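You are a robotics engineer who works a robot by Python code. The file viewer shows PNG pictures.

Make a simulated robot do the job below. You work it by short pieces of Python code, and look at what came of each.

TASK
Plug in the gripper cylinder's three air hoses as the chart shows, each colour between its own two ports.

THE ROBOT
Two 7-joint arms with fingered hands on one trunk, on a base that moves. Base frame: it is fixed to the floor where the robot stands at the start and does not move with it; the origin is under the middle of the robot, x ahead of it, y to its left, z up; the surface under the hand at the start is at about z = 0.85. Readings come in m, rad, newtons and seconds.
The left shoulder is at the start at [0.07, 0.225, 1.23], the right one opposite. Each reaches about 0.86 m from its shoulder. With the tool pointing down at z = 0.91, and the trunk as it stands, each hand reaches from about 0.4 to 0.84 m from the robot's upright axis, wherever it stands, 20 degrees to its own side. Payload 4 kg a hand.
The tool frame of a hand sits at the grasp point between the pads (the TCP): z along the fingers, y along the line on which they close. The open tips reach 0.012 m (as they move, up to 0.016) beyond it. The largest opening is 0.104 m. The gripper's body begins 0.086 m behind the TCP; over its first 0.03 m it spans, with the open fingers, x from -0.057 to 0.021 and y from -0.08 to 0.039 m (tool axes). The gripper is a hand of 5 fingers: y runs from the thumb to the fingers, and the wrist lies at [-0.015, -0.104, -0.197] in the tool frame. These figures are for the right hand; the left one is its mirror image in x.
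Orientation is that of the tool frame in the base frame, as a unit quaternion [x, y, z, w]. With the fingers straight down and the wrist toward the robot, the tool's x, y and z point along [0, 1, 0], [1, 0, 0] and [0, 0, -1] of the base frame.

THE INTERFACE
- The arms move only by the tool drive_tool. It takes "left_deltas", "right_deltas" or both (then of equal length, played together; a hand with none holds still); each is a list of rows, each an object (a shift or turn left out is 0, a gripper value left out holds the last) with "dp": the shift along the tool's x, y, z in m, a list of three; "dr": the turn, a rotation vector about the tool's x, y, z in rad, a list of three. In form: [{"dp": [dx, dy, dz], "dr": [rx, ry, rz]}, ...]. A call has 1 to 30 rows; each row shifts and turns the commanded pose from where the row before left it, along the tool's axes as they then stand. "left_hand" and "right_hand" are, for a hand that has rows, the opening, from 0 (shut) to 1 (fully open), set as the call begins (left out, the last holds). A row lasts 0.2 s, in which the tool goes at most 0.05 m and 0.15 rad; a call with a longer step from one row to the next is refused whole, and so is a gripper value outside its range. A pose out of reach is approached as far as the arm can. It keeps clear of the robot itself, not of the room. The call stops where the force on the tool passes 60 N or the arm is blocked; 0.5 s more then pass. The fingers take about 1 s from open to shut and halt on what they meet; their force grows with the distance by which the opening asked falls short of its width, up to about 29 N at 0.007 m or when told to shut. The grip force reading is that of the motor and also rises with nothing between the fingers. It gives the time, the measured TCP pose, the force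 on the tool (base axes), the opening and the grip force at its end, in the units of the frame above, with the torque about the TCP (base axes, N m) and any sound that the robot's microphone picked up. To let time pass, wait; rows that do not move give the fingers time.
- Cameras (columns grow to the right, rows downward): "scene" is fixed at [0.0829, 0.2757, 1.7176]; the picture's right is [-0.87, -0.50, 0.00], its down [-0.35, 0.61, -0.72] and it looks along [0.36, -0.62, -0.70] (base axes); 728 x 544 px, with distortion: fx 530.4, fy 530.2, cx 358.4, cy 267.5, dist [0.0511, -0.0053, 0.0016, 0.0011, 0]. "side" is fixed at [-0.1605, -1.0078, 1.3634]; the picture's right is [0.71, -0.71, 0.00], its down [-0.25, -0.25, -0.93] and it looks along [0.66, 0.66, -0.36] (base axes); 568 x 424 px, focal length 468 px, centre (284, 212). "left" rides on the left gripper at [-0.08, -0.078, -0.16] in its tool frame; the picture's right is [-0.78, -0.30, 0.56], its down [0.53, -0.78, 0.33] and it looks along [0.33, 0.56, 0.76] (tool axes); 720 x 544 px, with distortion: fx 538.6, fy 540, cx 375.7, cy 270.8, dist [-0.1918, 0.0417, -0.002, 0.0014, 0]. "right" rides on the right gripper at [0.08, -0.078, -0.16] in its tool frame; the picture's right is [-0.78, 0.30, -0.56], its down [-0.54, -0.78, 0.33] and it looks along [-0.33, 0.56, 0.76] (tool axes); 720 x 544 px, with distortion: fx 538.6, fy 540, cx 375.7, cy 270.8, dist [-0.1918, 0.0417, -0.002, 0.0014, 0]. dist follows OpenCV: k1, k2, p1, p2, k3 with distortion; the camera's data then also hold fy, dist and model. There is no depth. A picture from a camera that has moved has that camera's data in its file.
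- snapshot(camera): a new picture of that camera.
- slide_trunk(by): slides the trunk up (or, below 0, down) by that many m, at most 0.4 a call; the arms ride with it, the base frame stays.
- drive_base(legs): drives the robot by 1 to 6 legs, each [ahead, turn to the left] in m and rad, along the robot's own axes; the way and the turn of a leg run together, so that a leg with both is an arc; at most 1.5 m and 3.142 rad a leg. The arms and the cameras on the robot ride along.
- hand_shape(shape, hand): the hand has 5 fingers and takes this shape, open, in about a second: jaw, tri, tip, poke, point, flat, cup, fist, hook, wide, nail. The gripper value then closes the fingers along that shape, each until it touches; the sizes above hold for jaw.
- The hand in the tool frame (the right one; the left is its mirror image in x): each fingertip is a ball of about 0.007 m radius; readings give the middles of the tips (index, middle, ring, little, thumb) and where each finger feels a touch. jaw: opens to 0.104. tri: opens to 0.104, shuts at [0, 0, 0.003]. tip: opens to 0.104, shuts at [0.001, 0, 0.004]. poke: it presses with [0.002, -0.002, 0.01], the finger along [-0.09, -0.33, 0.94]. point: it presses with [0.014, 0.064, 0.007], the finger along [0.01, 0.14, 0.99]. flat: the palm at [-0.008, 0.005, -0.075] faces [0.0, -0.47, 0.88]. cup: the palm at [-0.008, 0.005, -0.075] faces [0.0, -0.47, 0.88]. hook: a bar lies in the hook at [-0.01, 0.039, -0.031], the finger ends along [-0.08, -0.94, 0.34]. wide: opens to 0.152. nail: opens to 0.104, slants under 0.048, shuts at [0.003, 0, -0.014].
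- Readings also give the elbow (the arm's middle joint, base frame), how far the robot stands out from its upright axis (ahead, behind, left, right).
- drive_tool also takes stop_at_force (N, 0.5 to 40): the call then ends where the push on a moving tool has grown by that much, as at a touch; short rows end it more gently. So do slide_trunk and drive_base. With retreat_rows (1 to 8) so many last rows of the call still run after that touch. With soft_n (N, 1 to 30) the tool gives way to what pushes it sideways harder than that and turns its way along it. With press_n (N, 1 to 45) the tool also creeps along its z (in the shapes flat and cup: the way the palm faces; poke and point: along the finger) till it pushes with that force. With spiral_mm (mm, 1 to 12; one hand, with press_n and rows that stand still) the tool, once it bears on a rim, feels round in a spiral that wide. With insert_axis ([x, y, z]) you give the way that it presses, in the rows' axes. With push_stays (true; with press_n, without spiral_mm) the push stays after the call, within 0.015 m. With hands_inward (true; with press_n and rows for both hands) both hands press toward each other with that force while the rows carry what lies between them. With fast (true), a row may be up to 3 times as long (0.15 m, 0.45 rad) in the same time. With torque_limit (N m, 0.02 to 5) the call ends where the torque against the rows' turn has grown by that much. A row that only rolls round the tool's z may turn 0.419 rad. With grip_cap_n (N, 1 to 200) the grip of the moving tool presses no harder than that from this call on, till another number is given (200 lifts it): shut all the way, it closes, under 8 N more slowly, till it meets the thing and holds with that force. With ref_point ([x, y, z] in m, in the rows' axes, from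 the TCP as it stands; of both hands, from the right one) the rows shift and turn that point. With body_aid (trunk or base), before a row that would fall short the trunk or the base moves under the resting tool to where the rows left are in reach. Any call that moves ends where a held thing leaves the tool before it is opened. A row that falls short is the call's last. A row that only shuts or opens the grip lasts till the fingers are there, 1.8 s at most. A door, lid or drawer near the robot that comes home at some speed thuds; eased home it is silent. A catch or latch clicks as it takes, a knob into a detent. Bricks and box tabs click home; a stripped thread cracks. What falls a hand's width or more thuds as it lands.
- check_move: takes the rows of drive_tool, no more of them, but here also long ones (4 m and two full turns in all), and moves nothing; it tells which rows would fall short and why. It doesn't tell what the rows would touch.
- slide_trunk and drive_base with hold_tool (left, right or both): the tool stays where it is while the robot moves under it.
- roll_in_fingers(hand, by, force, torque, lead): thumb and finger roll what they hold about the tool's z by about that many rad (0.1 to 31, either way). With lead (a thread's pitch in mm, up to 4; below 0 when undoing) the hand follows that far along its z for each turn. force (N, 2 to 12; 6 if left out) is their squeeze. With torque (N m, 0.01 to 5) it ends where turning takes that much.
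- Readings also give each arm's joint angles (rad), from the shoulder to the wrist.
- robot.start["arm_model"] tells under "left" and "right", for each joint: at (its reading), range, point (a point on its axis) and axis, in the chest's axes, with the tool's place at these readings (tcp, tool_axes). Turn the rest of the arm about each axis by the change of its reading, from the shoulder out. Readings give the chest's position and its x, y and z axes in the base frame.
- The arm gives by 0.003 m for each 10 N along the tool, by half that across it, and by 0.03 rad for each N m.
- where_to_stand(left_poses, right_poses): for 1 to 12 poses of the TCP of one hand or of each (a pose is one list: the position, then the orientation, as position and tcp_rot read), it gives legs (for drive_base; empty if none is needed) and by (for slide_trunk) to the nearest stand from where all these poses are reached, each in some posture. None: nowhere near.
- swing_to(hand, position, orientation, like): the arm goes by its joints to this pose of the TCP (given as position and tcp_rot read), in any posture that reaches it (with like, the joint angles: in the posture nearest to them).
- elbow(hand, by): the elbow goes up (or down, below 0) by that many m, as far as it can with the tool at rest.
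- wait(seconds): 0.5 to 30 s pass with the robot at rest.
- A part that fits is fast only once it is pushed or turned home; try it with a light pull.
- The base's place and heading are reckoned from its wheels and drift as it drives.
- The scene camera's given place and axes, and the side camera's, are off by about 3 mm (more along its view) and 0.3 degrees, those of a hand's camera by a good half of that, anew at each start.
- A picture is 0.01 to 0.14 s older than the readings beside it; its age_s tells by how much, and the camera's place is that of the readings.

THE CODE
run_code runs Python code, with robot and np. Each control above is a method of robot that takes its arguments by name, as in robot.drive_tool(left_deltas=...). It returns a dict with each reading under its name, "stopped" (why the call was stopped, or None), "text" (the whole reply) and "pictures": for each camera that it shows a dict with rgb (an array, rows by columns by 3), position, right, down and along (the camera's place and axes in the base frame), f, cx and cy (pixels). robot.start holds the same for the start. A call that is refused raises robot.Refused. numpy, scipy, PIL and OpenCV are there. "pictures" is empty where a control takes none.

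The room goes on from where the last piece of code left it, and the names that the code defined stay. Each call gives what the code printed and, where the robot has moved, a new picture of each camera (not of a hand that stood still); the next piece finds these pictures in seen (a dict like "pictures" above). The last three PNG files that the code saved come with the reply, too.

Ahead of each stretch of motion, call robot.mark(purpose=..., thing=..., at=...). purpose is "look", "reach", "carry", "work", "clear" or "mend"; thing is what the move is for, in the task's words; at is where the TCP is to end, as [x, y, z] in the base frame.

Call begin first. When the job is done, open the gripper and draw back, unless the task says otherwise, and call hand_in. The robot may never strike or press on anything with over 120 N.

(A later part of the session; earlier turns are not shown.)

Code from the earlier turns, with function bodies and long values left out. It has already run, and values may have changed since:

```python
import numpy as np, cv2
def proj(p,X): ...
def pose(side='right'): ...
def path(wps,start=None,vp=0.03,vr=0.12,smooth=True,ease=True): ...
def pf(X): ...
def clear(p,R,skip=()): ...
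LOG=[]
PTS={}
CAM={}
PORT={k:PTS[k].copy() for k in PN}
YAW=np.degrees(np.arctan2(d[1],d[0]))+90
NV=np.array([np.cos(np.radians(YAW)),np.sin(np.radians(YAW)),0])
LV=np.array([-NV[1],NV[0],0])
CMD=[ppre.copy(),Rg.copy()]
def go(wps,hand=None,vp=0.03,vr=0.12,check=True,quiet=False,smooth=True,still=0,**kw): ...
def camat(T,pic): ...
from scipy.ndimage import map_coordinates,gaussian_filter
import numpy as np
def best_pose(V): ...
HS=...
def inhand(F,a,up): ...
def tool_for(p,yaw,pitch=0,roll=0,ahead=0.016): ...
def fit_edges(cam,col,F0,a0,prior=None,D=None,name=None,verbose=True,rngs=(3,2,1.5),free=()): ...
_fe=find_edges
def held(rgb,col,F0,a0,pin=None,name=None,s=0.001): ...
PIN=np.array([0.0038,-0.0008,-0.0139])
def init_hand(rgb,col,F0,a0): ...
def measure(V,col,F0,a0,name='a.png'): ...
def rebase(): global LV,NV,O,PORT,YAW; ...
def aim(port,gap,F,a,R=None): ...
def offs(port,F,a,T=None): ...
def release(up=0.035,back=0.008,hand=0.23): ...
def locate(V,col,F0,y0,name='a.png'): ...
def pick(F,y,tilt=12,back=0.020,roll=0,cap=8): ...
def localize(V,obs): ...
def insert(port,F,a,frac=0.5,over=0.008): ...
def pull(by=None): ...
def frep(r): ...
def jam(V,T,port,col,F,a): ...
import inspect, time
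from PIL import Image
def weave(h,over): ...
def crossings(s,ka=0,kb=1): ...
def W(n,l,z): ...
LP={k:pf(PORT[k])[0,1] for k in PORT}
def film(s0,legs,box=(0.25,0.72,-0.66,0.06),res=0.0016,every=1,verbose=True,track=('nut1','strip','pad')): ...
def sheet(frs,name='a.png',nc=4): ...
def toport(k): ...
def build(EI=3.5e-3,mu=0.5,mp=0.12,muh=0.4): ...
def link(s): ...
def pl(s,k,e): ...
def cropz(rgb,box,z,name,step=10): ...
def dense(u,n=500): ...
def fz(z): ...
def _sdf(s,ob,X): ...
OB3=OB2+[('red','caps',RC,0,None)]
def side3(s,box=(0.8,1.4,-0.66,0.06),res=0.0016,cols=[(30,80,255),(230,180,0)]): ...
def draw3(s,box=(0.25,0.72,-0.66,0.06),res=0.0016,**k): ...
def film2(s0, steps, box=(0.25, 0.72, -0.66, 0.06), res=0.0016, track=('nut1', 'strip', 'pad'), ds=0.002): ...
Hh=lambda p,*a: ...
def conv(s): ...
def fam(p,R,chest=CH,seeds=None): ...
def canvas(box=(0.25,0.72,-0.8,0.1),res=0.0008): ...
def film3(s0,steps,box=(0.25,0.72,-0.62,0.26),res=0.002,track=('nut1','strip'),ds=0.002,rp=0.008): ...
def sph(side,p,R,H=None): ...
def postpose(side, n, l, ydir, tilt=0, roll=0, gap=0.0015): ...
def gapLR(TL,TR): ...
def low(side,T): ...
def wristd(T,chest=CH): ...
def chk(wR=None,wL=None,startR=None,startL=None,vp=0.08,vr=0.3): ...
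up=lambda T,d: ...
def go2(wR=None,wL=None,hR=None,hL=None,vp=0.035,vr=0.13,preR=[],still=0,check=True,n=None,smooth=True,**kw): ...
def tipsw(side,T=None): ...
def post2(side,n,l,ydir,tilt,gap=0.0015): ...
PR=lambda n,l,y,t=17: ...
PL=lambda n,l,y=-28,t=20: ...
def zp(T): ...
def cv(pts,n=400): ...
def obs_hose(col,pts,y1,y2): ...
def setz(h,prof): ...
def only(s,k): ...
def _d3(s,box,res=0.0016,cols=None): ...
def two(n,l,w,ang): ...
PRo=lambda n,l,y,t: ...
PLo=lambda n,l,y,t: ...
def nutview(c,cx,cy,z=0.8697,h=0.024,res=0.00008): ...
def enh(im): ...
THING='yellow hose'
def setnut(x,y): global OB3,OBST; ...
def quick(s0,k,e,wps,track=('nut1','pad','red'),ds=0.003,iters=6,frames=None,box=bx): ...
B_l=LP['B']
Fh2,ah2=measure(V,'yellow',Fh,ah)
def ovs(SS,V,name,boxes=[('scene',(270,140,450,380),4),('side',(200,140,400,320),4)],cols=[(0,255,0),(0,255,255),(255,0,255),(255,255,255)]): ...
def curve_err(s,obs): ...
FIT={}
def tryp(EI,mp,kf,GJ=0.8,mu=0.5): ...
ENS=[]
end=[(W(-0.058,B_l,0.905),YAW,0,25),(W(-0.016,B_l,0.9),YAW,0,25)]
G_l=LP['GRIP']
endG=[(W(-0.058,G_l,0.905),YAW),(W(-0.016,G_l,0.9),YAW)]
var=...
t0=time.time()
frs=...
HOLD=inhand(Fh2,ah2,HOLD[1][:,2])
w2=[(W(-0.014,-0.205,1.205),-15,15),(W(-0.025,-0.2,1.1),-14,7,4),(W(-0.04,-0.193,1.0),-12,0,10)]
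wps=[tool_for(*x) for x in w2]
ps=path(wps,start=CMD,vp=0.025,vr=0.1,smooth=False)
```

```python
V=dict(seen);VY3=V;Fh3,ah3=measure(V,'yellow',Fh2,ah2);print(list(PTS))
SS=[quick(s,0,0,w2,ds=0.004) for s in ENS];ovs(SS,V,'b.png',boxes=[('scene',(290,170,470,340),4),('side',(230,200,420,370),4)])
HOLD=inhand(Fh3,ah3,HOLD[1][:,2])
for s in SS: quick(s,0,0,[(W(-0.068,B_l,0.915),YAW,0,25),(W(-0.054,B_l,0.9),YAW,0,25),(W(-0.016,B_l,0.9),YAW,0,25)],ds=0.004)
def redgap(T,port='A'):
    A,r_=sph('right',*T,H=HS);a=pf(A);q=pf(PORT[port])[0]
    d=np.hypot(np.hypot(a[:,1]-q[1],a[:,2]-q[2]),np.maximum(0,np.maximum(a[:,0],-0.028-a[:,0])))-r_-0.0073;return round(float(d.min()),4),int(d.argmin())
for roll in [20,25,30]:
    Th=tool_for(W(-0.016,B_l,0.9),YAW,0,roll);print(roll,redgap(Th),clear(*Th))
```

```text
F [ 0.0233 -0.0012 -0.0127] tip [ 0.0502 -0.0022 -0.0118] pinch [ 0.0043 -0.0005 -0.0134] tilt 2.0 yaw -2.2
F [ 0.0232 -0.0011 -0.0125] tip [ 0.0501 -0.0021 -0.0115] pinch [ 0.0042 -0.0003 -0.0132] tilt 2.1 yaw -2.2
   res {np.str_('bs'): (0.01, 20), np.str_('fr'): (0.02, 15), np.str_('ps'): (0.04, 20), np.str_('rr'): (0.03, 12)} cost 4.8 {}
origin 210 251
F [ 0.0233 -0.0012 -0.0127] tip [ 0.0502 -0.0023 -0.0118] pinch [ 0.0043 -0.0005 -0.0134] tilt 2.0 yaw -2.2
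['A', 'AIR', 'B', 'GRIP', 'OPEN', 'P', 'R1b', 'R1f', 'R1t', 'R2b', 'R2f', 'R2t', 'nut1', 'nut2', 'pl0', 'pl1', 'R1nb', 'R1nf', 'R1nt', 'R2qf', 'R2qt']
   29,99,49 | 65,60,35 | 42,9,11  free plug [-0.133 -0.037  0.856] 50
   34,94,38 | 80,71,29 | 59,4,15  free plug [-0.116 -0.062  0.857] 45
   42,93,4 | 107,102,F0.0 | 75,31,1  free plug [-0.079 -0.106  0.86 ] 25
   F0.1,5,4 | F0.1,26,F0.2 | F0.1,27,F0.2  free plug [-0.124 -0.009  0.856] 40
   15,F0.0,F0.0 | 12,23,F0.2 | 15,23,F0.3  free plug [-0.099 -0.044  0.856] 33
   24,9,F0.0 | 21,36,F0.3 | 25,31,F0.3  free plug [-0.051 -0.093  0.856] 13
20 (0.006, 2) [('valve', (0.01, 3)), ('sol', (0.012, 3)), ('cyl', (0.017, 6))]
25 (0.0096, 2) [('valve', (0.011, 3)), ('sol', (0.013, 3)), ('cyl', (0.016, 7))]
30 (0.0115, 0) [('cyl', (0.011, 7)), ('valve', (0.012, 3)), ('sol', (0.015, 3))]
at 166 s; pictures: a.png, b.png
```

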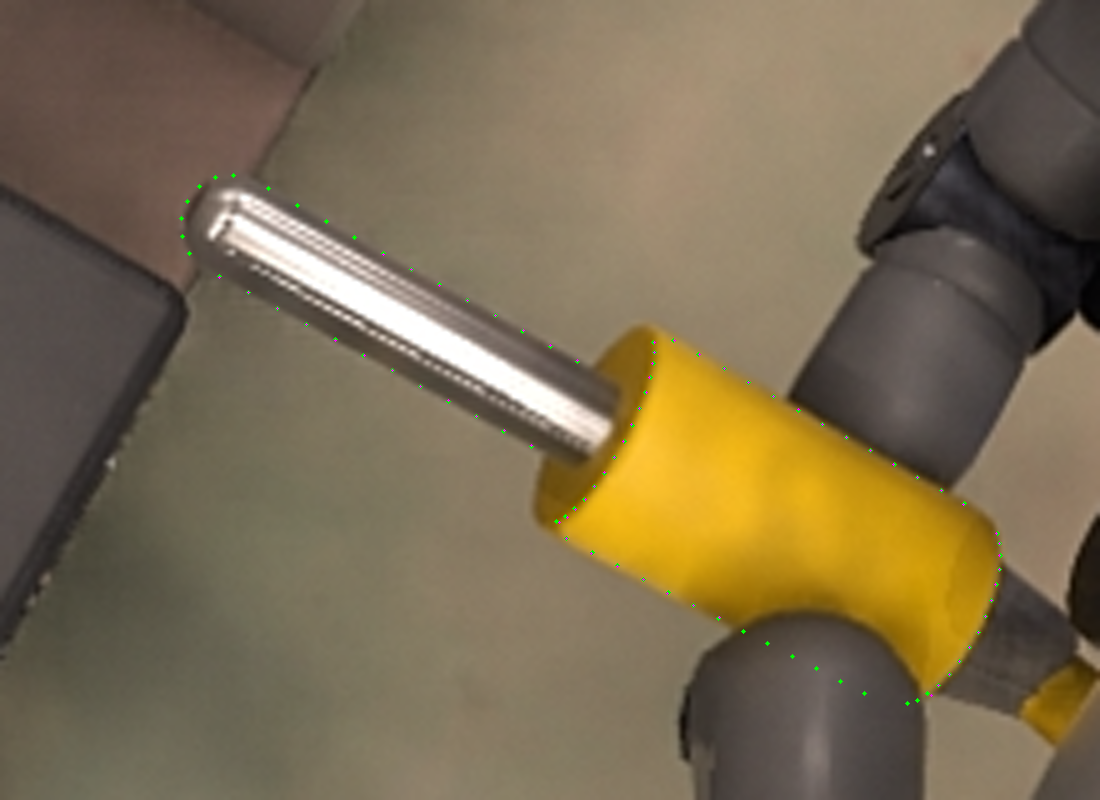

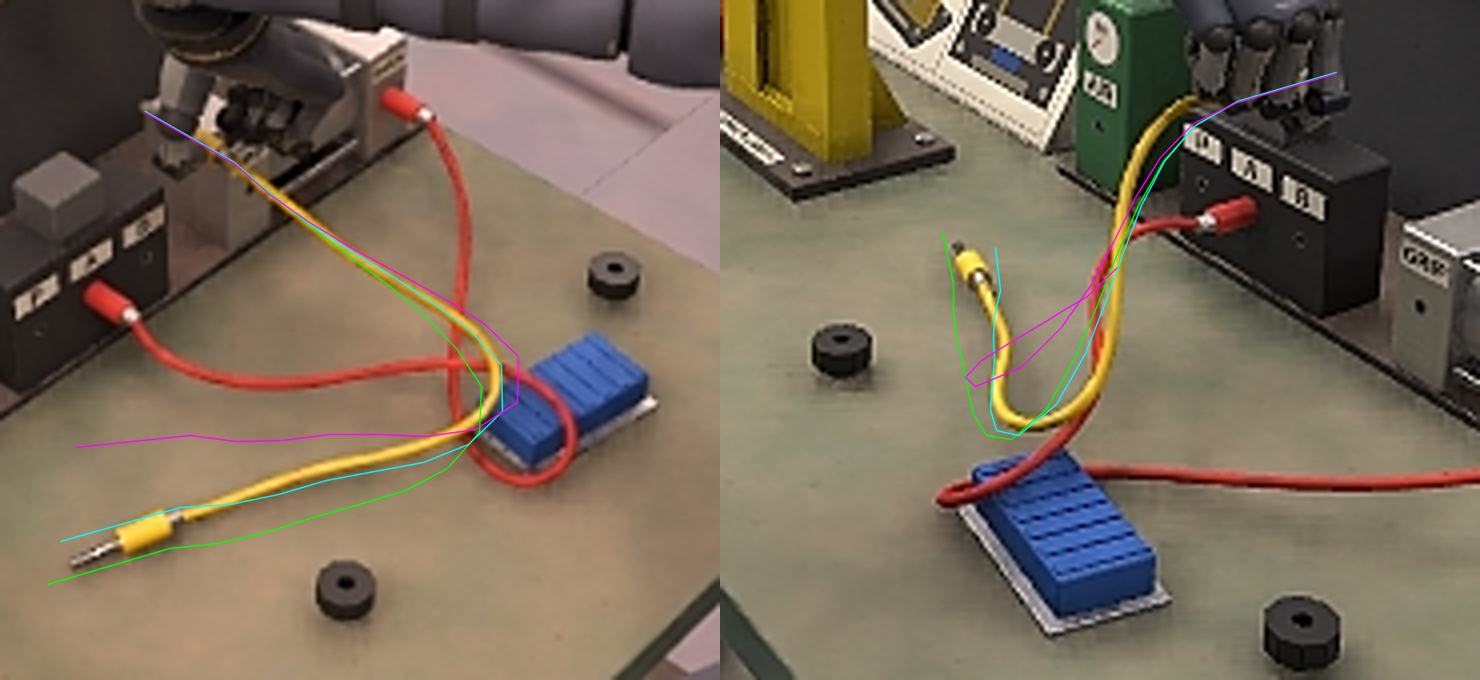

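```python
wps=[tool_for(W(-0.062,B_l-0.004,0.95),YAW,0,18),tool_for(W(-0.067,B_l,0.904),YAW,0,24)]
print([clear(*T)[0] for T in path(wps,start=CMD,vp=0.014,vr=0.06)])
r=go(wps,vp=0.014,vr=0.06)
```

```text
[('sol', (0.057, 0)), ('sol', (0.057, 0)), ('valve', (0.057, 1)), ('valve', (0.058, 1)), ('valve', (0.06, 0)), ('valve', (0.061, 0)), ('table', (0.057, 5)), ('table', (0.043, 5)), ('table', (0.036, 5))]
stopped None t 168.2
  right_position [0.5536, -0.4853, 0.8889]
  right_tcp_rot [0.969, -0.132, 0.034, -0.205]
  right_contact_force [0.7, -0.4, -0.2]
  right_torque [0.0, -0.01, -0.01]
  right_opening 0.0096
  right_gripper_force 7.0
  right_joint angles [1.841, 1.084, -2.002, 1.33, -1.609, 1.515, -1.068]
  right_elbow [0.237, -0.5053, 1.1547]
  chest position [0.0004, -0.0003, 1.1186]
  tips [0.0026, 0.0109, -0.0146] [0.0019, -0.0131, -0.0168]
  > right_touch: [[0.0028, 0.0069, -0.0141], -, -, -, [0.0022, -0.0086, -0.0152]]
  > right joints allow a turn about the tool's z of: [1.047, -1.571]
  cmd [ 0.5527 -0.4853  0.8915] read-cmd mm [ 0.9  0.  -2.6] rot [3.2 2.8 7.8]
at 168 s; pictures: scene, right, side
```

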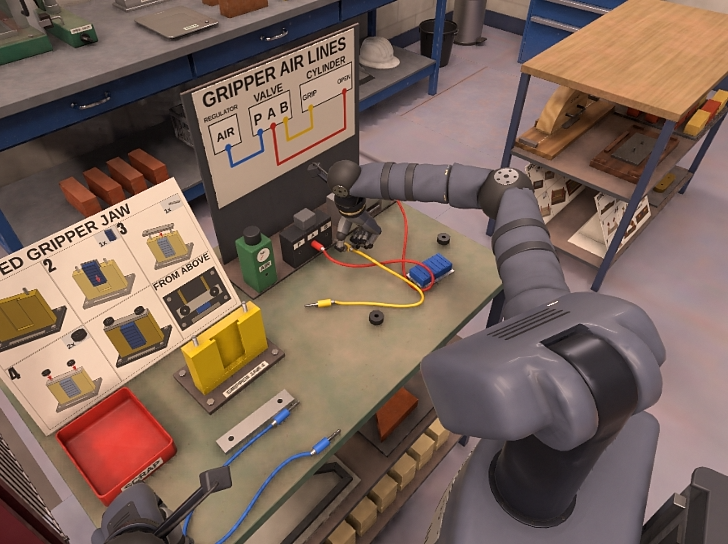

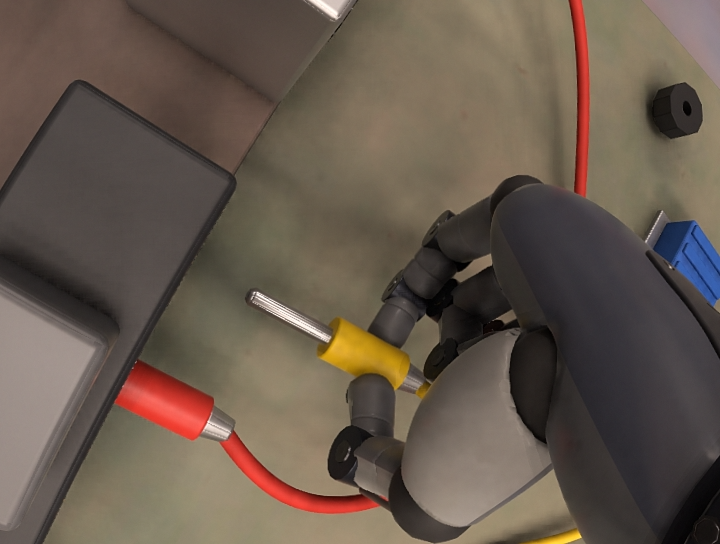

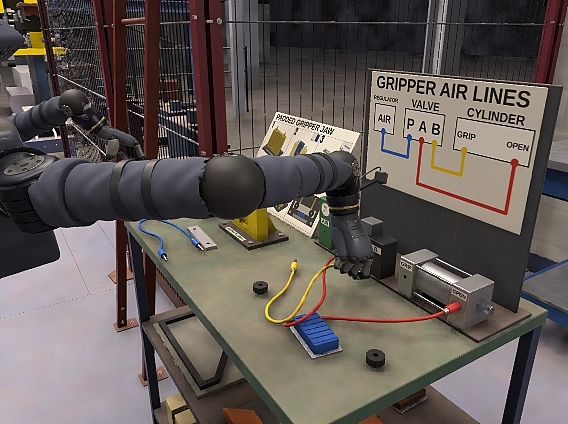

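```python
V=dict(seen);VY4=V;Fh4,ah4=measure(V,'yellow',Fh3,ah3,name='b.png')
T=best_pose(V);c=camat(T,V['right'])
Fa,aa,_=fit_edges(c,'red',PORT['A'].copy(),NV.copy(),lambda F,a:np.r_[(a-NV)/0.02,(F-PORT['A'])/0.003],name='a.png')
print('red plug seen minus A (n,l,z) mm',((pf(Fa)-pf(PORT['A']))*1e3).round(2),np.degrees([aa@LV,aa[2]]).round(1),'best-cmd',((pf(T[0])-pf(CMD[0]))*1e3).round(1))
ray_=PORT['A']-0.02*NV-c['position'];ray_/=np.linalg.norm(ray_);print('view dir n,l,z',ray_@NV,ray_@LV,ray_[2])
offs('B',Fh4,ah4,T)
for k in ['nut2']: print(proj(c,PTS[k]))
```

```text
F [ 0.0232 -0.0015 -0.0118] tip [ 0.0499 -0.0032 -0.0097] pinch [ 0.0043 -0.0003 -0.0133] tilt 4.5 yaw -3.6
F [ 0.0222 -0.0005 -0.0099] tip [ 0.0489 -0.0018 -0.0071] pinch [ 0.0033  0.0004 -0.0118] tilt 5.9 yaw -2.7
   res {np.str_('bs'): (0.15, 12), np.str_('fr'): (0.13, 12), np.str_('ps'): (0.49, 5), np.str_('rr'): (0.0, 11)} cost 25.5 {}
origin 208 253
F [ 0.0231 -0.0015 -0.0118] tip [ 0.0499 -0.0032 -0.0097] pinch [ 0.0042 -0.0003 -0.0133] tilt 4.5 yaw -3.6
   res {np.str_('bs'): (0.02, 13), np.str_('fr'): (-0.02, 15), np.str_('rr'): (0.08, 12)} cost 11.9 {}
origin 5 296
red plug seen minus A (n,l,z) mm [[-1.02  1.06 -8.76]] [-0.2 -0.4] best-cmd [[ 1.6 -1.  -2. ]]
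view dir n,l,z -0.14678443254557672 0.2066128325681988 -0.9673497132787182
tip n,l,z mm [-19.8   1.2   0.1] dir l,z deg [ 2.7 -2. ]
[686.5551 110.1401]
at 168 s; pictures: b.png, a.png
```

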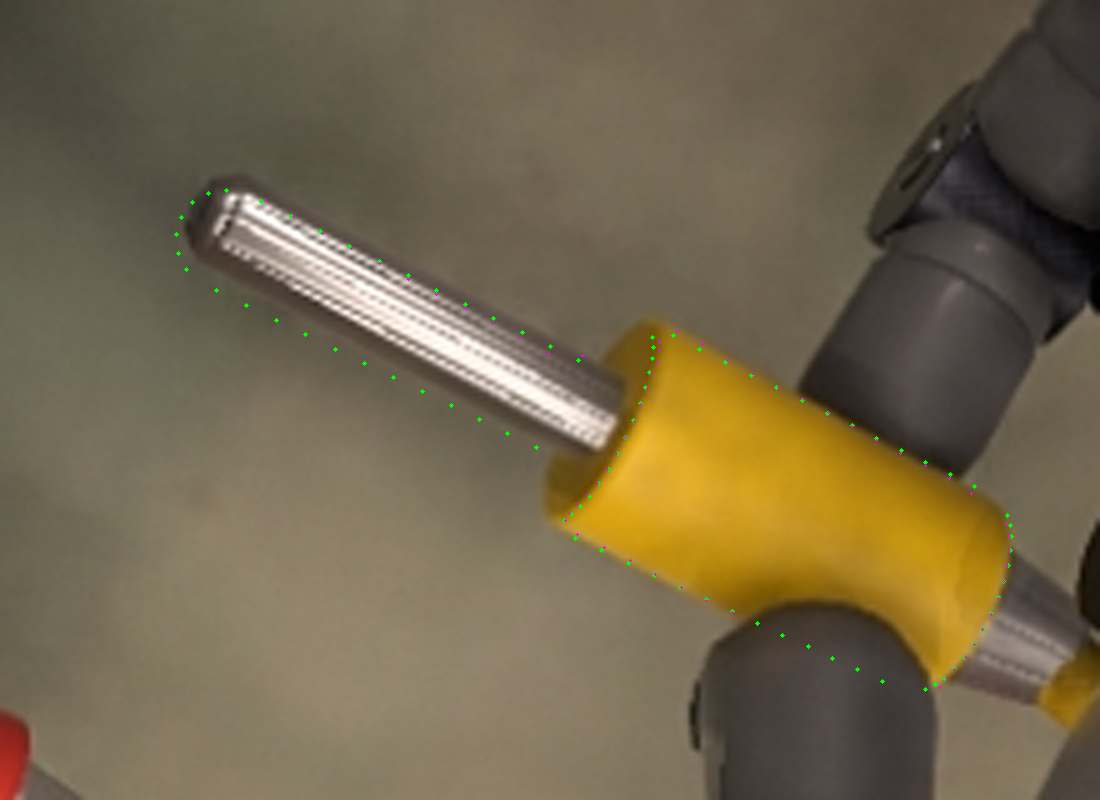

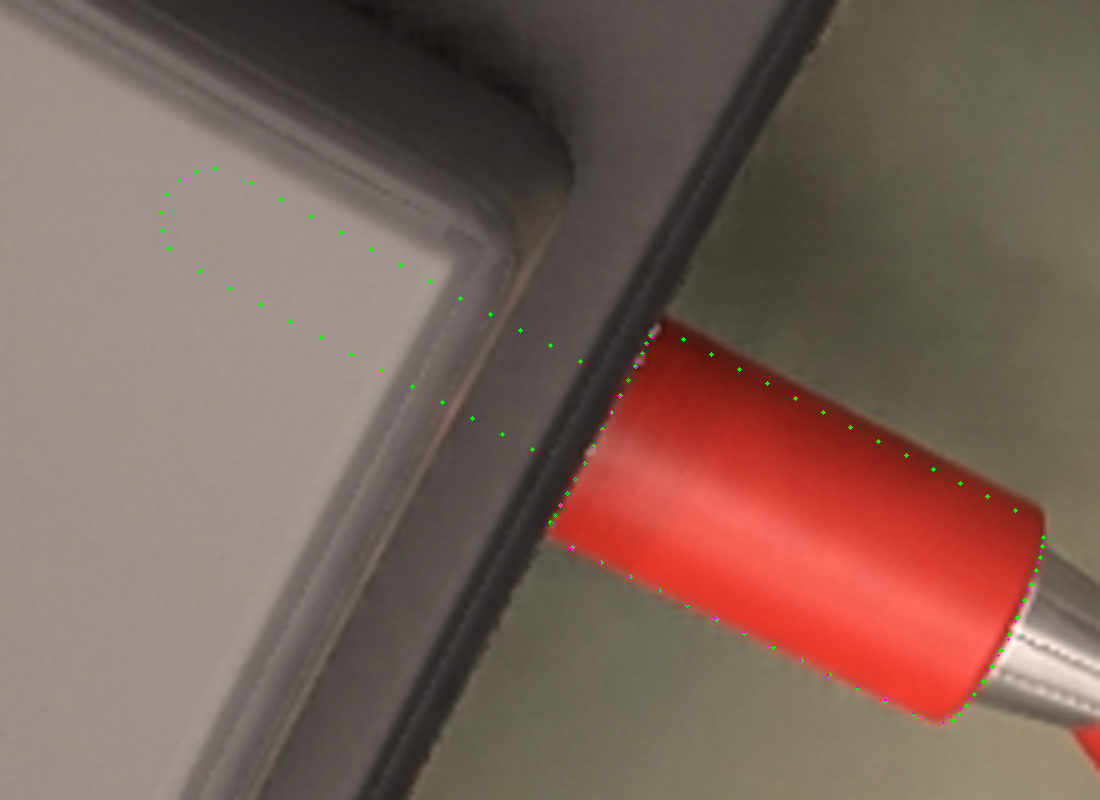

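```python
import inspect
V={c:robot.snapshot(camera=c)['pictures'][c] for c in ['right','scene','side']}
Image.fromarray(cv2.resize(V['right']['rgb'],None,fx=2,fy=2,interpolation=cv2.INTER_CUBIC)).save('b.png')
print(Fh3,ah3,Fh4,ah4)
T=best_pose(V);print(T[0],CMD[0],pose()[0])
```

```text
[ 0.0233 -0.0012 -0.0127] [ 0.9987 -0.0389  0.034 ] [ 0.0231 -0.0015 -0.0118] [ 0.995  -0.0628  0.078 ]
[ 0.554  -0.4867  0.8895] [ 0.5527 -0.4853  0.8915] [ 0.5536 -0.4853  0.8889]
at 168 s; pictures: b.png
```

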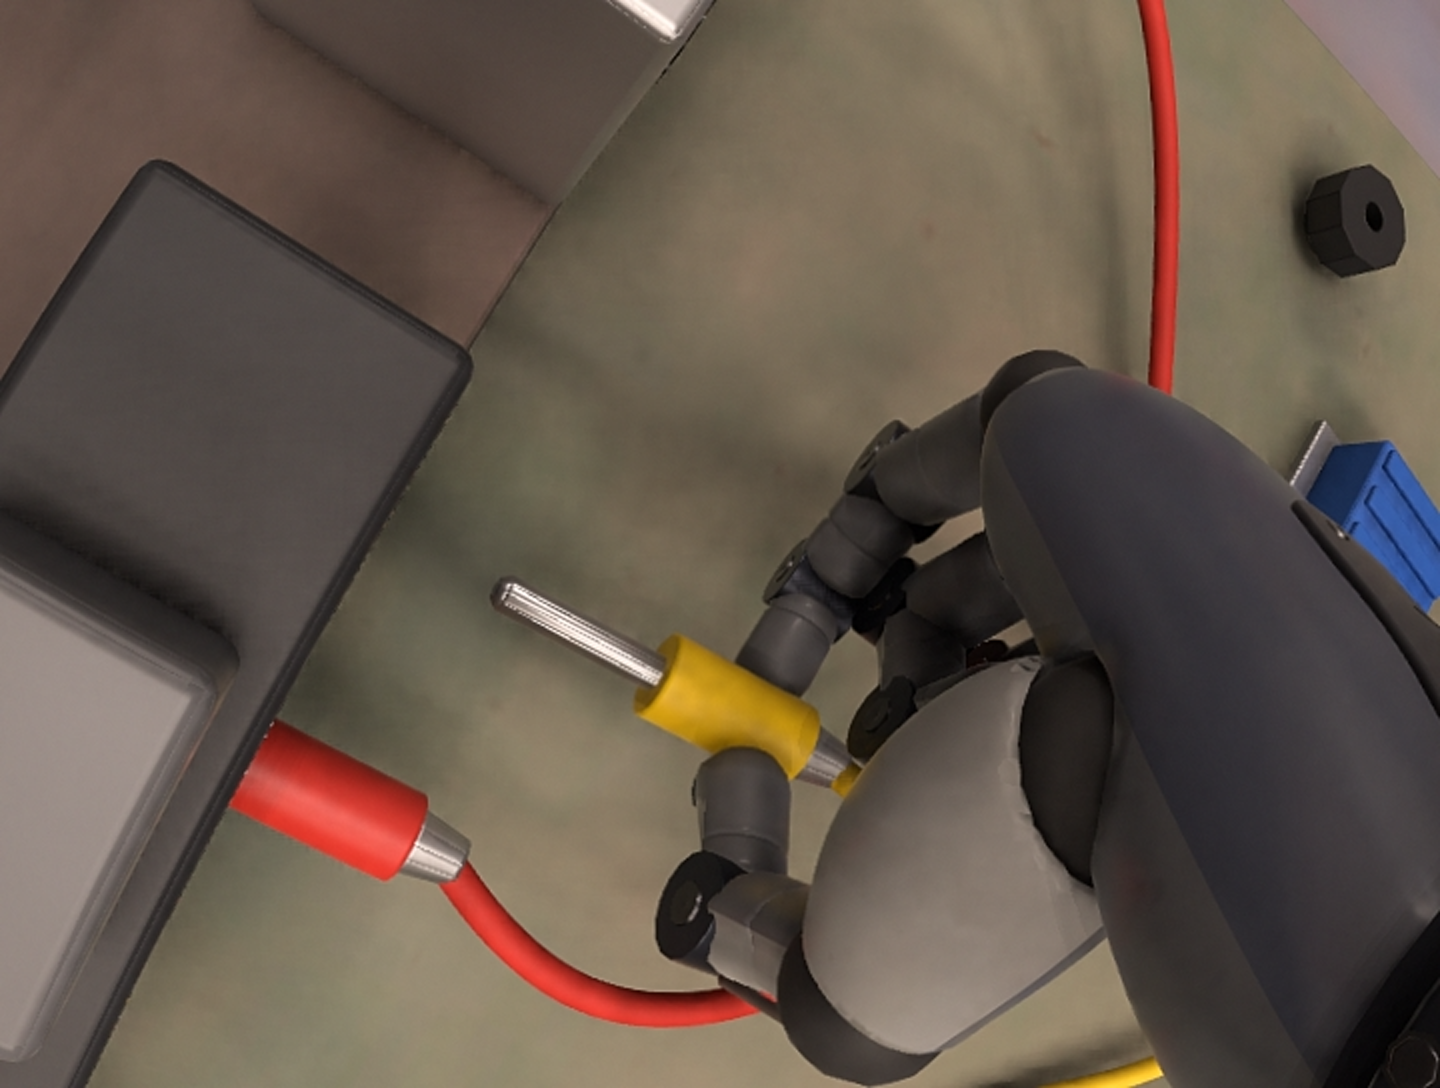

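```python
rgb=V['right']['rgb']
for k in range(3):
    Fa,aa=held(rgb,'yellow',Fh3 if k==0 else Fa,ah3 if k==0 else aa,PIN,'a.png' if k==2 else None)
offs('B',Fa,aa,T)
```

```text
F [ 0.0236 -0.001  -0.0128] tip [ 0.0504 -0.0012 -0.0115] pinch [ 0.0046 -0.0009 -0.0138] tilt 2.9 yaw -0.4
F [ 0.0237 -0.0012 -0.0131] tip [ 0.0505 -0.0014 -0.0118] pinch [ 0.0047 -0.001  -0.014 ] tilt 2.7 yaw -0.5
   res {np.str_('bs'): (-0.08, 8), np.str_('fr'): (0.15, 7), np.str_('ps'): (0.61, 4), np.str_('rr'): (0.02, 12)} cost 23.4 {}
origin 210 250
F [ 0.0236 -0.0011 -0.013 ] tip [ 0.0505 -0.0013 -0.0117] pinch [ 0.0047 -0.001  -0.0139] tilt 2.8 yaw -0.5
tip n,l,z mm [-19.3  -1.5   1.2] dir l,z deg [-0.9 -1.7]
at 168 s; pictures: a.png
```

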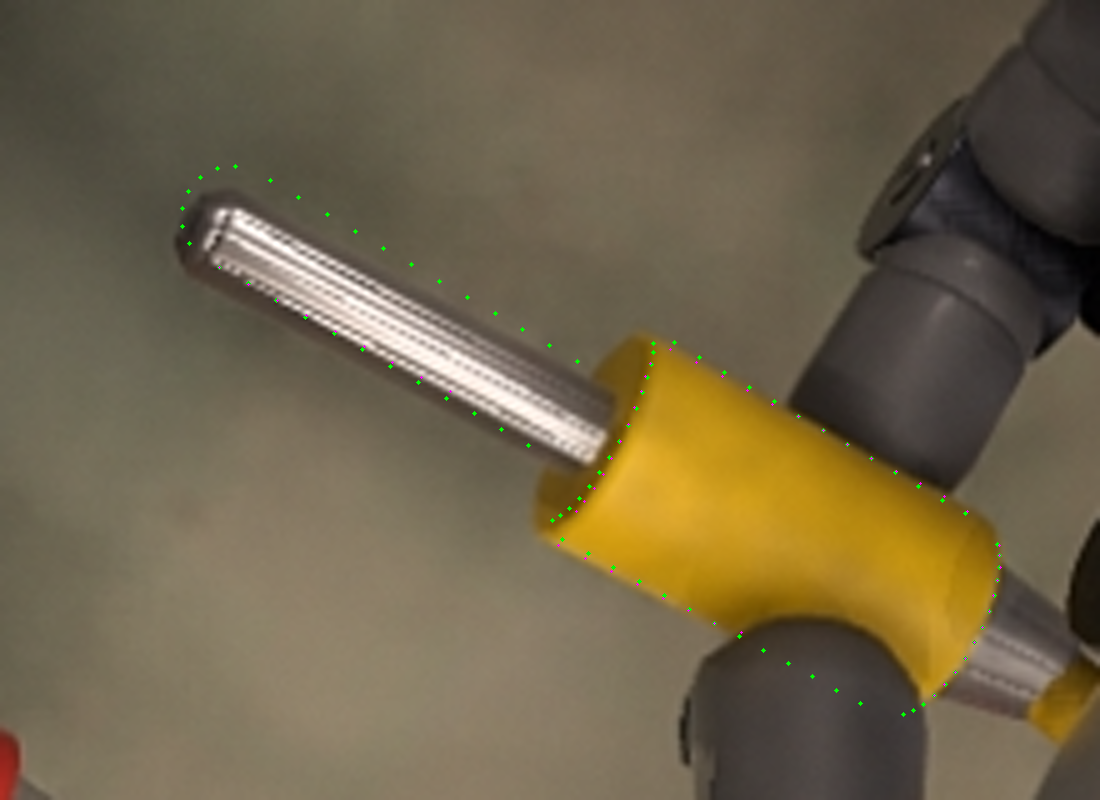

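```python
im=np.mean([robot.snapshot(camera='right')['pictures']['right']['rgb'].astype(float) for _ in range(4)],0)
c=im[270:360,230:350]
g=cv2.resize(c,None,fx=10,fy=10,interpolation=cv2.INTER_CUBIC)
g=np.clip((g-35)/(130-35),0,1)*255
Image.fromarray(g.astype(np.uint8)).save('a.png')
ch=(c[...,1]-0.5*(c[...,0]+c[...,2]))/(c.mean(2)+1)
g=cv2.resize(ch,None,fx=10,fy=10,interpolation=cv2.INTER_CUBIC);g=np.clip((g+0.05)/0.2,0,1)*255
Image.fromarray(g.astype(np.uint8)).save('b.png')
IMAVG=im
```

```text
at 168 s; pictures: a.png, b.png
```

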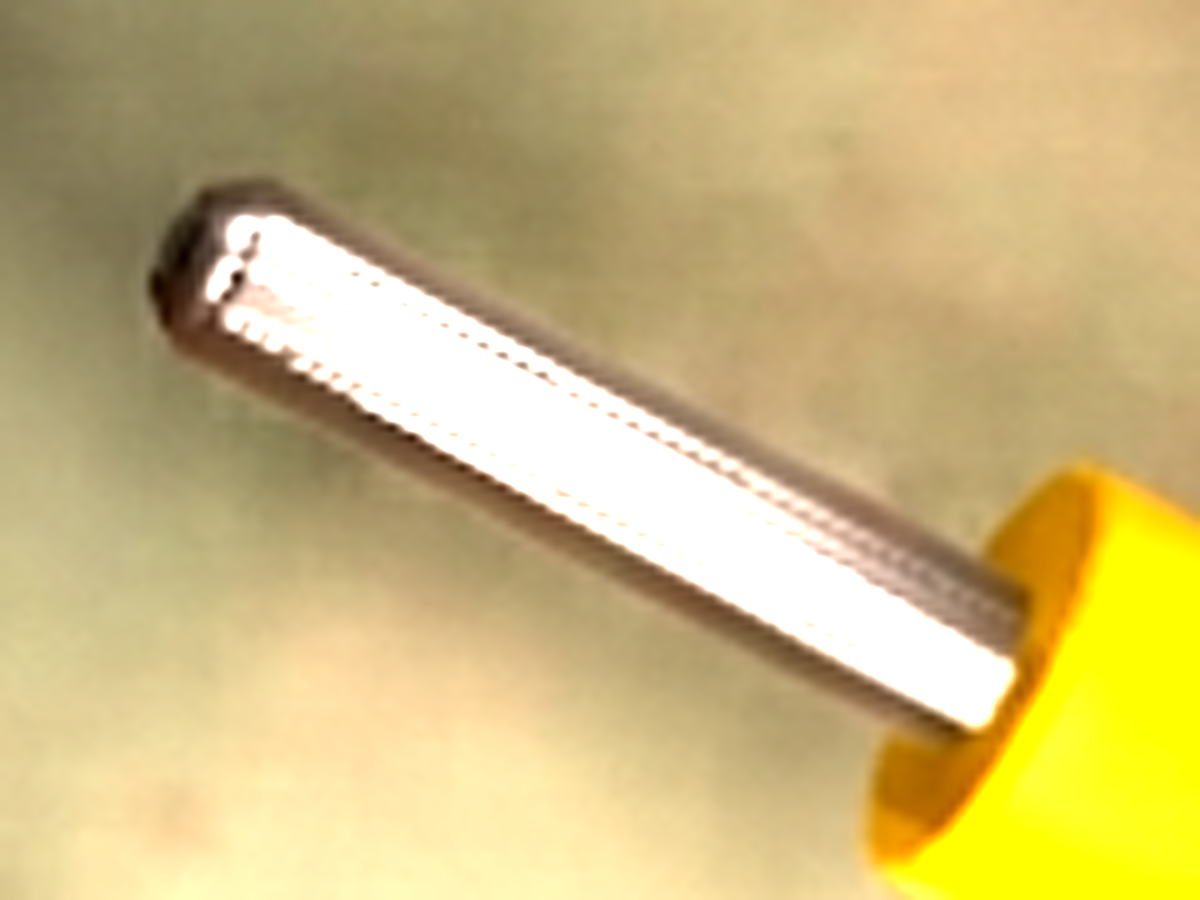

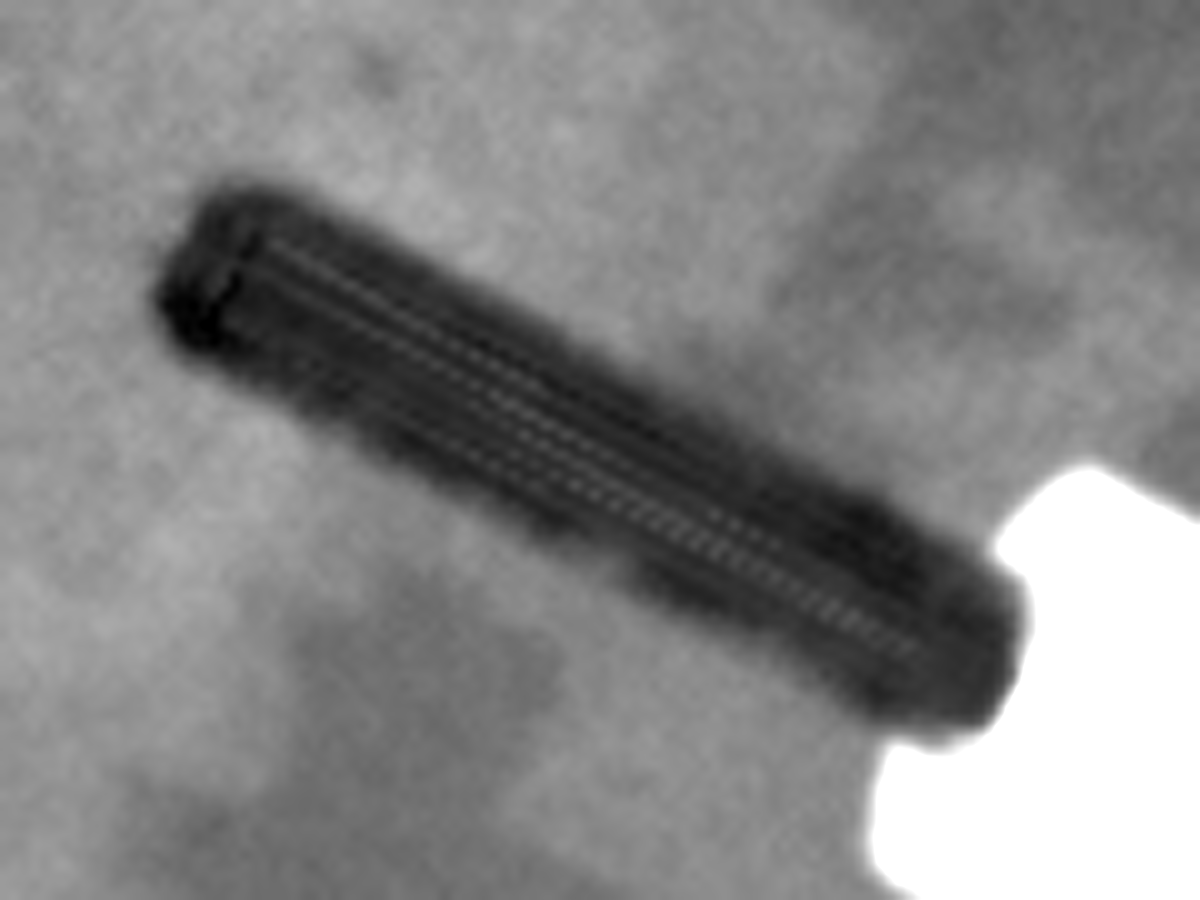

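```python
PMODE='chroma'
def find_edges(cam,col,U,N,tag,rng_):
    E=_fe(cam,col,U,N,tag,rng_)
    if PMODE=='chroma':
        f=cam['rgb'].astype(float);ch=(f[...,1]-0.5*(f[...,0]+f[...,2]))/(f.mean(2)+1)*500
        s=np.arange(-rng_-2,rng_+2.01,0.125)
        for i in np.where(tag=='ps')[0]:
            t=np.array([-N[i][1],N[i][0]]);pr=0
            for k in (-2,-1,0,1,2):
                q=U[i]+s[:,None]*N[i]+k*t;pr=pr+map_coordinates(ch,[q[:,1],q[:,0]],order=1,mode='nearest')/5
            g=np.gradient(gaussian_filter(pr,5),0.125);g2=g.copy();g2[np.abs(s)>rng_]=0;j=g2.argmax();E[i]=(s[j],g2[j])
    E[tag=='tip',1]=0;return E
rgb=IMAVG.round().astype(np.uint8)
Fa,aa=Fh3,ah3
for k in range(3): Fa,aa=held(rgb,'yellow',Fa,aa,PIN,'a.png' if k==2 else None)
Fb,ab=held(rgb,'yellow',Fa,aa,None,'b.png')
offs('B',Fa,aa,T);offs('B',Fb,ab,T);print(PIN)
```

```text
F [ 0.0233 -0.0013 -0.0123] tip [ 0.0501 -0.0024 -0.0108] pinch [ 0.0044 -0.0005 -0.0134] tilt 3.3 yaw -2.3
F [ 0.0233 -0.0013 -0.0123] tip [ 0.0501 -0.0024 -0.0107] pinch [ 0.0043 -0.0005 -0.0134] tilt 3.3 yaw -2.3
   res {np.str_('bs'): (0.01, 20), np.str_('fr'): (0.01, 13), np.str_('ps'): (0.03, 17), np.str_('rr'): (-0.01, 12)} cost 13.5 {}
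origin 209 251
F [ 0.0233 -0.0013 -0.0123] tip [ 0.0501 -0.0024 -0.0107] pinch [ 0.0043 -0.0005 -0.0134] tilt 3.3 yaw -2.3
   res {np.str_('bs'): (-0.05, 20), np.str_('fr'): (0.02, 13), np.str_('ps'): (0.03, 17), np.str_('rr'): (0.0, 12)} cost 13.2 {}
origin 209 251
F [ 0.0232 -0.0012 -0.0121] tip [ 0.05   -0.0022 -0.0104] pinch [ 0.0042 -0.0004 -0.0132] tilt 3.5 yaw -2.2
tip n,l,z mm [-19.6  -0.    0.8] dir l,z deg [ 1.1 -1.4]
tip n,l,z mm [-19.7  -0.    0.4] dir l,z deg [ 1.  -1.6]
[ 0.0038 -0.0008 -0.0139]
at 168 s; pictures: a.png, b.png
```

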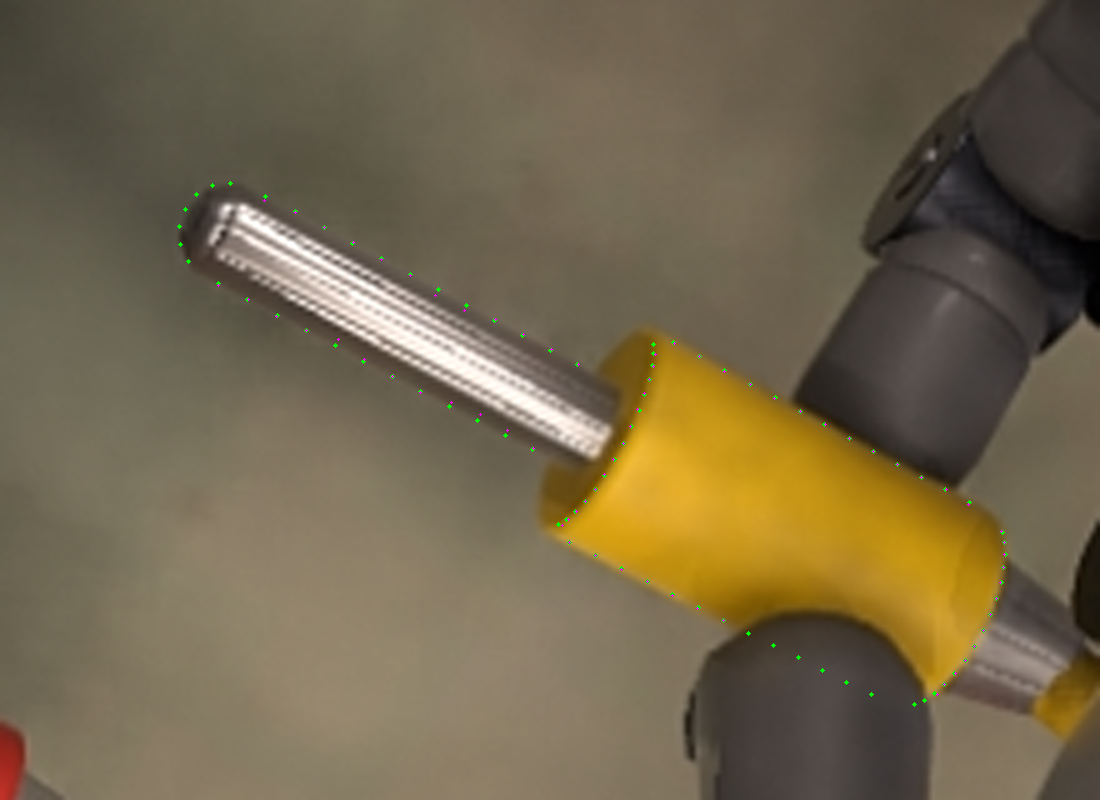

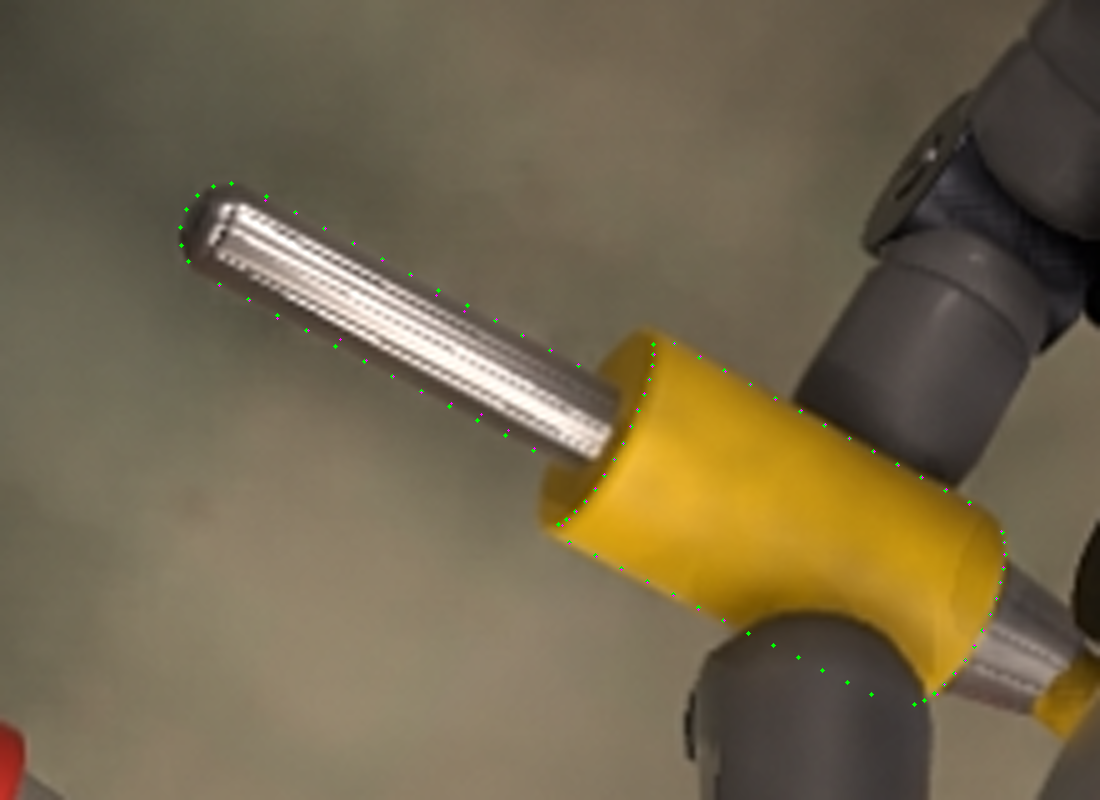

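```python
Fh5,ah5=(Fa+Fb)/2,(aa+ab)/np.linalg.norm(aa+ab)
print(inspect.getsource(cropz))
def ovl(c,pts,name,half=45,s=10,n=4):
    cam=robot.snapshot(camera=c)['pictures'][c];im=np.mean([robot.snapshot(camera=c)['pictures'][c]['rgb'].astype(float) for _ in range(n)],0).astype(np.uint8)
    cc=CAMS[c] if 'CAMS' in globals() and c in CAMS else cam
    U=proj(cc,np.array(pts));m=U.mean(0).astype(int);x0,y0=max(0,m[0]-half),max(0,m[1]-half)
    g=cv2.resize(im[y0:y0+2*half,x0:x0+2*half],None,fx=s,fy=s,interpolation=cv2.INTER_CUBIC)
    for u in U: cv2.circle(g,tuple(int(k) for k in np.round((u-[x0,y0]+.5)*s-.5)),3,(0,255,0),-1)
    Image.fromarray(g).save(name);print(c,x0,y0)
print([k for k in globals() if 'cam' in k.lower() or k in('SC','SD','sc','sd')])
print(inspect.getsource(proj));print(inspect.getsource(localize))
```

```text
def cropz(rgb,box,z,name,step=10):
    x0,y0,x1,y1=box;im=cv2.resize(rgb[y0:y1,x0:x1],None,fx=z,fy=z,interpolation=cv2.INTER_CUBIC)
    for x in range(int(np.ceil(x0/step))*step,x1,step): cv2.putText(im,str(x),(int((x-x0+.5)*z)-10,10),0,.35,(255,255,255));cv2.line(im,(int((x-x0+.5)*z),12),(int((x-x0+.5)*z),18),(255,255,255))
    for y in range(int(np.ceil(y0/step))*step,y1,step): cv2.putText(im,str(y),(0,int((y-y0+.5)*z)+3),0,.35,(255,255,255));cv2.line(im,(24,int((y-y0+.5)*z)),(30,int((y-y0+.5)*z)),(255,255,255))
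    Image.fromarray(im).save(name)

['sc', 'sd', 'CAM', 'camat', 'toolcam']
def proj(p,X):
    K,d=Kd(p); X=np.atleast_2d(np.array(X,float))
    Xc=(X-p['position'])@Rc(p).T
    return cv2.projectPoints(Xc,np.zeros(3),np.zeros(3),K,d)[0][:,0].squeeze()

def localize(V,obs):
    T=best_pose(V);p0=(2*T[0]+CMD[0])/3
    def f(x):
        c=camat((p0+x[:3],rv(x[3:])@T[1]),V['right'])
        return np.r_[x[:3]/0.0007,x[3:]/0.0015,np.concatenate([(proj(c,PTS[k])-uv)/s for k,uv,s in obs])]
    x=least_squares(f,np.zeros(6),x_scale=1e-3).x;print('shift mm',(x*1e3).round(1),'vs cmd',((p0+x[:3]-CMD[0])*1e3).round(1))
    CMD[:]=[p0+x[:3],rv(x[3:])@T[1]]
at 168 s; pictures: none, as the robot has not moved
```

```python
print(type(CAM), list(CAM.keys()) if isinstance(CAM,dict) else '')
print({k:np.round(v,4) for k,v in PTS.items()})
def ovl(c,pts,name,half=45,s=10,n=4):
    im=np.mean([robot.snapshot(camera=c)['pictures'][c]['rgb'].astype(float) for _ in range(n)],0).astype(np.uint8)
    cc=CAM[c]
    U=proj(cc,np.array(pts));m=U.mean(0).astype(int);x0,y0=max(0,m[0]-half),max(0,m[1]-half)
    g=cv2.resize(im[y0:y0+2*half,x0:x0+2*half],None,fx=s,fy=s,interpolation=cv2.INTER_CUBIC)
    for u in U: cv2.circle(g,tuple(int(k) for k in np.round((u-[x0,y0]+.5)*s-.5)),3,(0,255,0),-1)
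    Image.fromarray(g).save(name);print(c,x0,y0)
pts=[T[0]+T[1]@(Fh5+ah5*s) for s in (-0.028,0,0.015,0.030)]+[PORT['B'],PORT['A'],PORT['P']]
ovl('scene',pts,'a.png');ovl('side',pts,'b.png')
```

```text
<class 'dict'> ['scene', 'side', 'h0', 'h1', 'h2', 'h3', 'h6', 'h7', 'h10', 'h16']
{'A': array([ 0.6334, -0.4667,  0.9   ]), 'AIR': array([ 0.6658, -0.3307,  0.9   ]), 'B': array([ 0.6237, -0.5074,  0.9   ]), 'GRIP': array([ 0.603 , -0.5939,  0.9   ]), 'OPEN': array([ 0.5734, -0.7182,  0.8999]), 'P': array([ 0.6431, -0.4259,  0.8999]), 'R1b': array([ 0.5341, -0.6332,  0.8583]), 'R1f': array([ 0.5308, -0.6609,  0.8584]), 'R1t': array([ 0.5277, -0.6876,  0.8562]), 'R2b': array([ 0.4959, -0.6286,  0.8571]), 'R2f': array([ 0.493 , -0.6562,  0.8586]), 'R2t': array([ 0.4901, -0.6831,  0.8579]), 'nut1': array([ 0.4167, -0.3549,  0.869 ]), 'nut2': array([ 0.3917, -0.6706,  0.8692]), 'pl0': array([ 0.6772, -0.2882,  0.8538]), 'pl1': array([ 0.5629, -0.7669,  0.856 ]), 'R1nb': array([ 0.5391, -0.6346,  0.861 ]), 'R1nf': array([ 0.5367, -0.6625,  0.8573]), 'R1nt': array([ 0.5352, -0.6887,  0.8586]), 'R2qf': array([ 0.5286, -0.7139,  0.8577]), 'R2qt': array([ 0.5421, -0.7375,  0.8581])}
scene 283 197
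side 315 213
at 168 s; pictures: a.png, b.png
```

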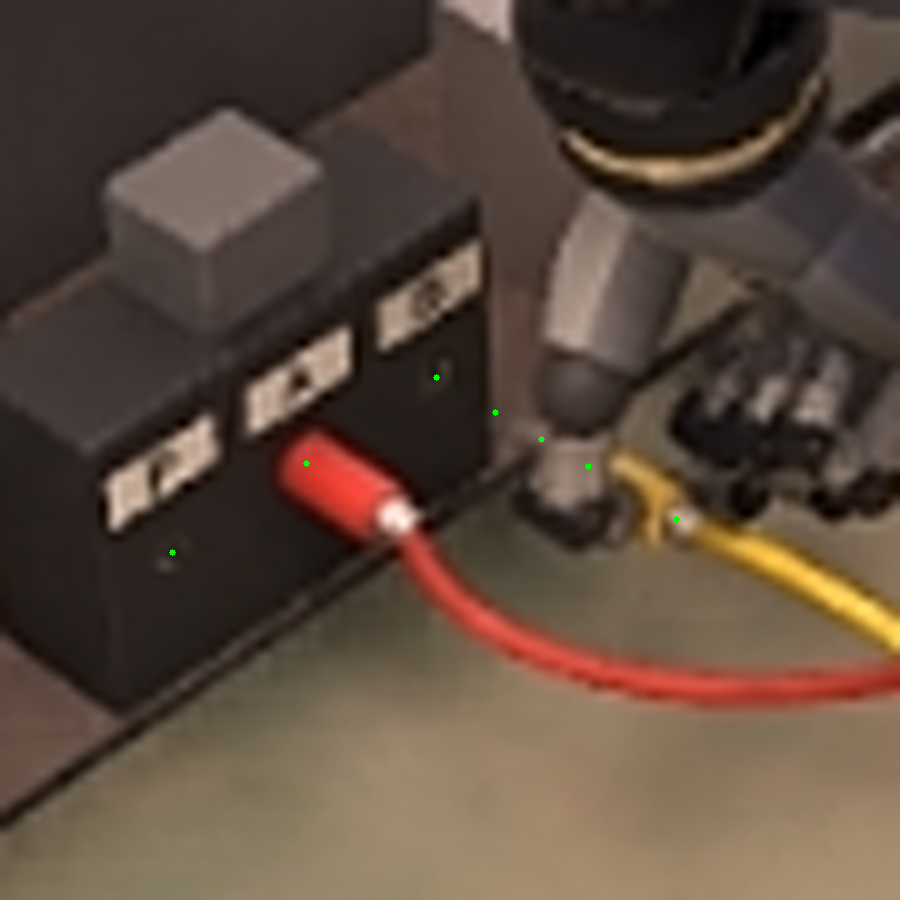

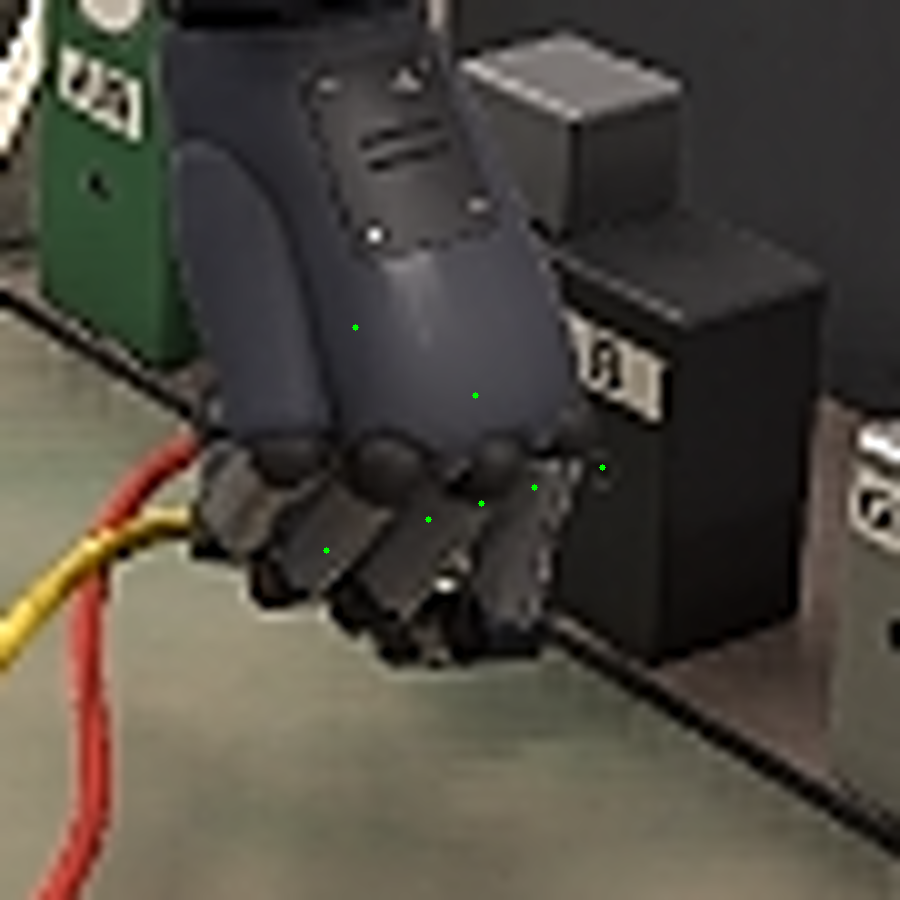

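```python
CMD[:]=[(2*T[0]+CMD[0])/3,T[1]]
offs('B',Fh5,ah5)
ok=insert('B',Fh5,ah5)
print(ok);frep(LOG[-1])
```

```text
tip n,l,z mm [-20.2   0.3   1.3] dir l,z deg [ 1.1 -1.5]
stage 1 None depth 0.0102 [-1.7, -0.1, -0.1] 7.4
stage 2 None depth 0.0321 [-13.4, 2.6, -1.2] 29.2 ['heard: snap']
True
F n,l,z [-13.6  -0.5  -1.2] torque [-0.06, -0.16, -0.14] err mm [-5.9  0.6 -0.4] grip 29.2 None ['heard: snap']
at 175 s; pictures: scene, right, side
```

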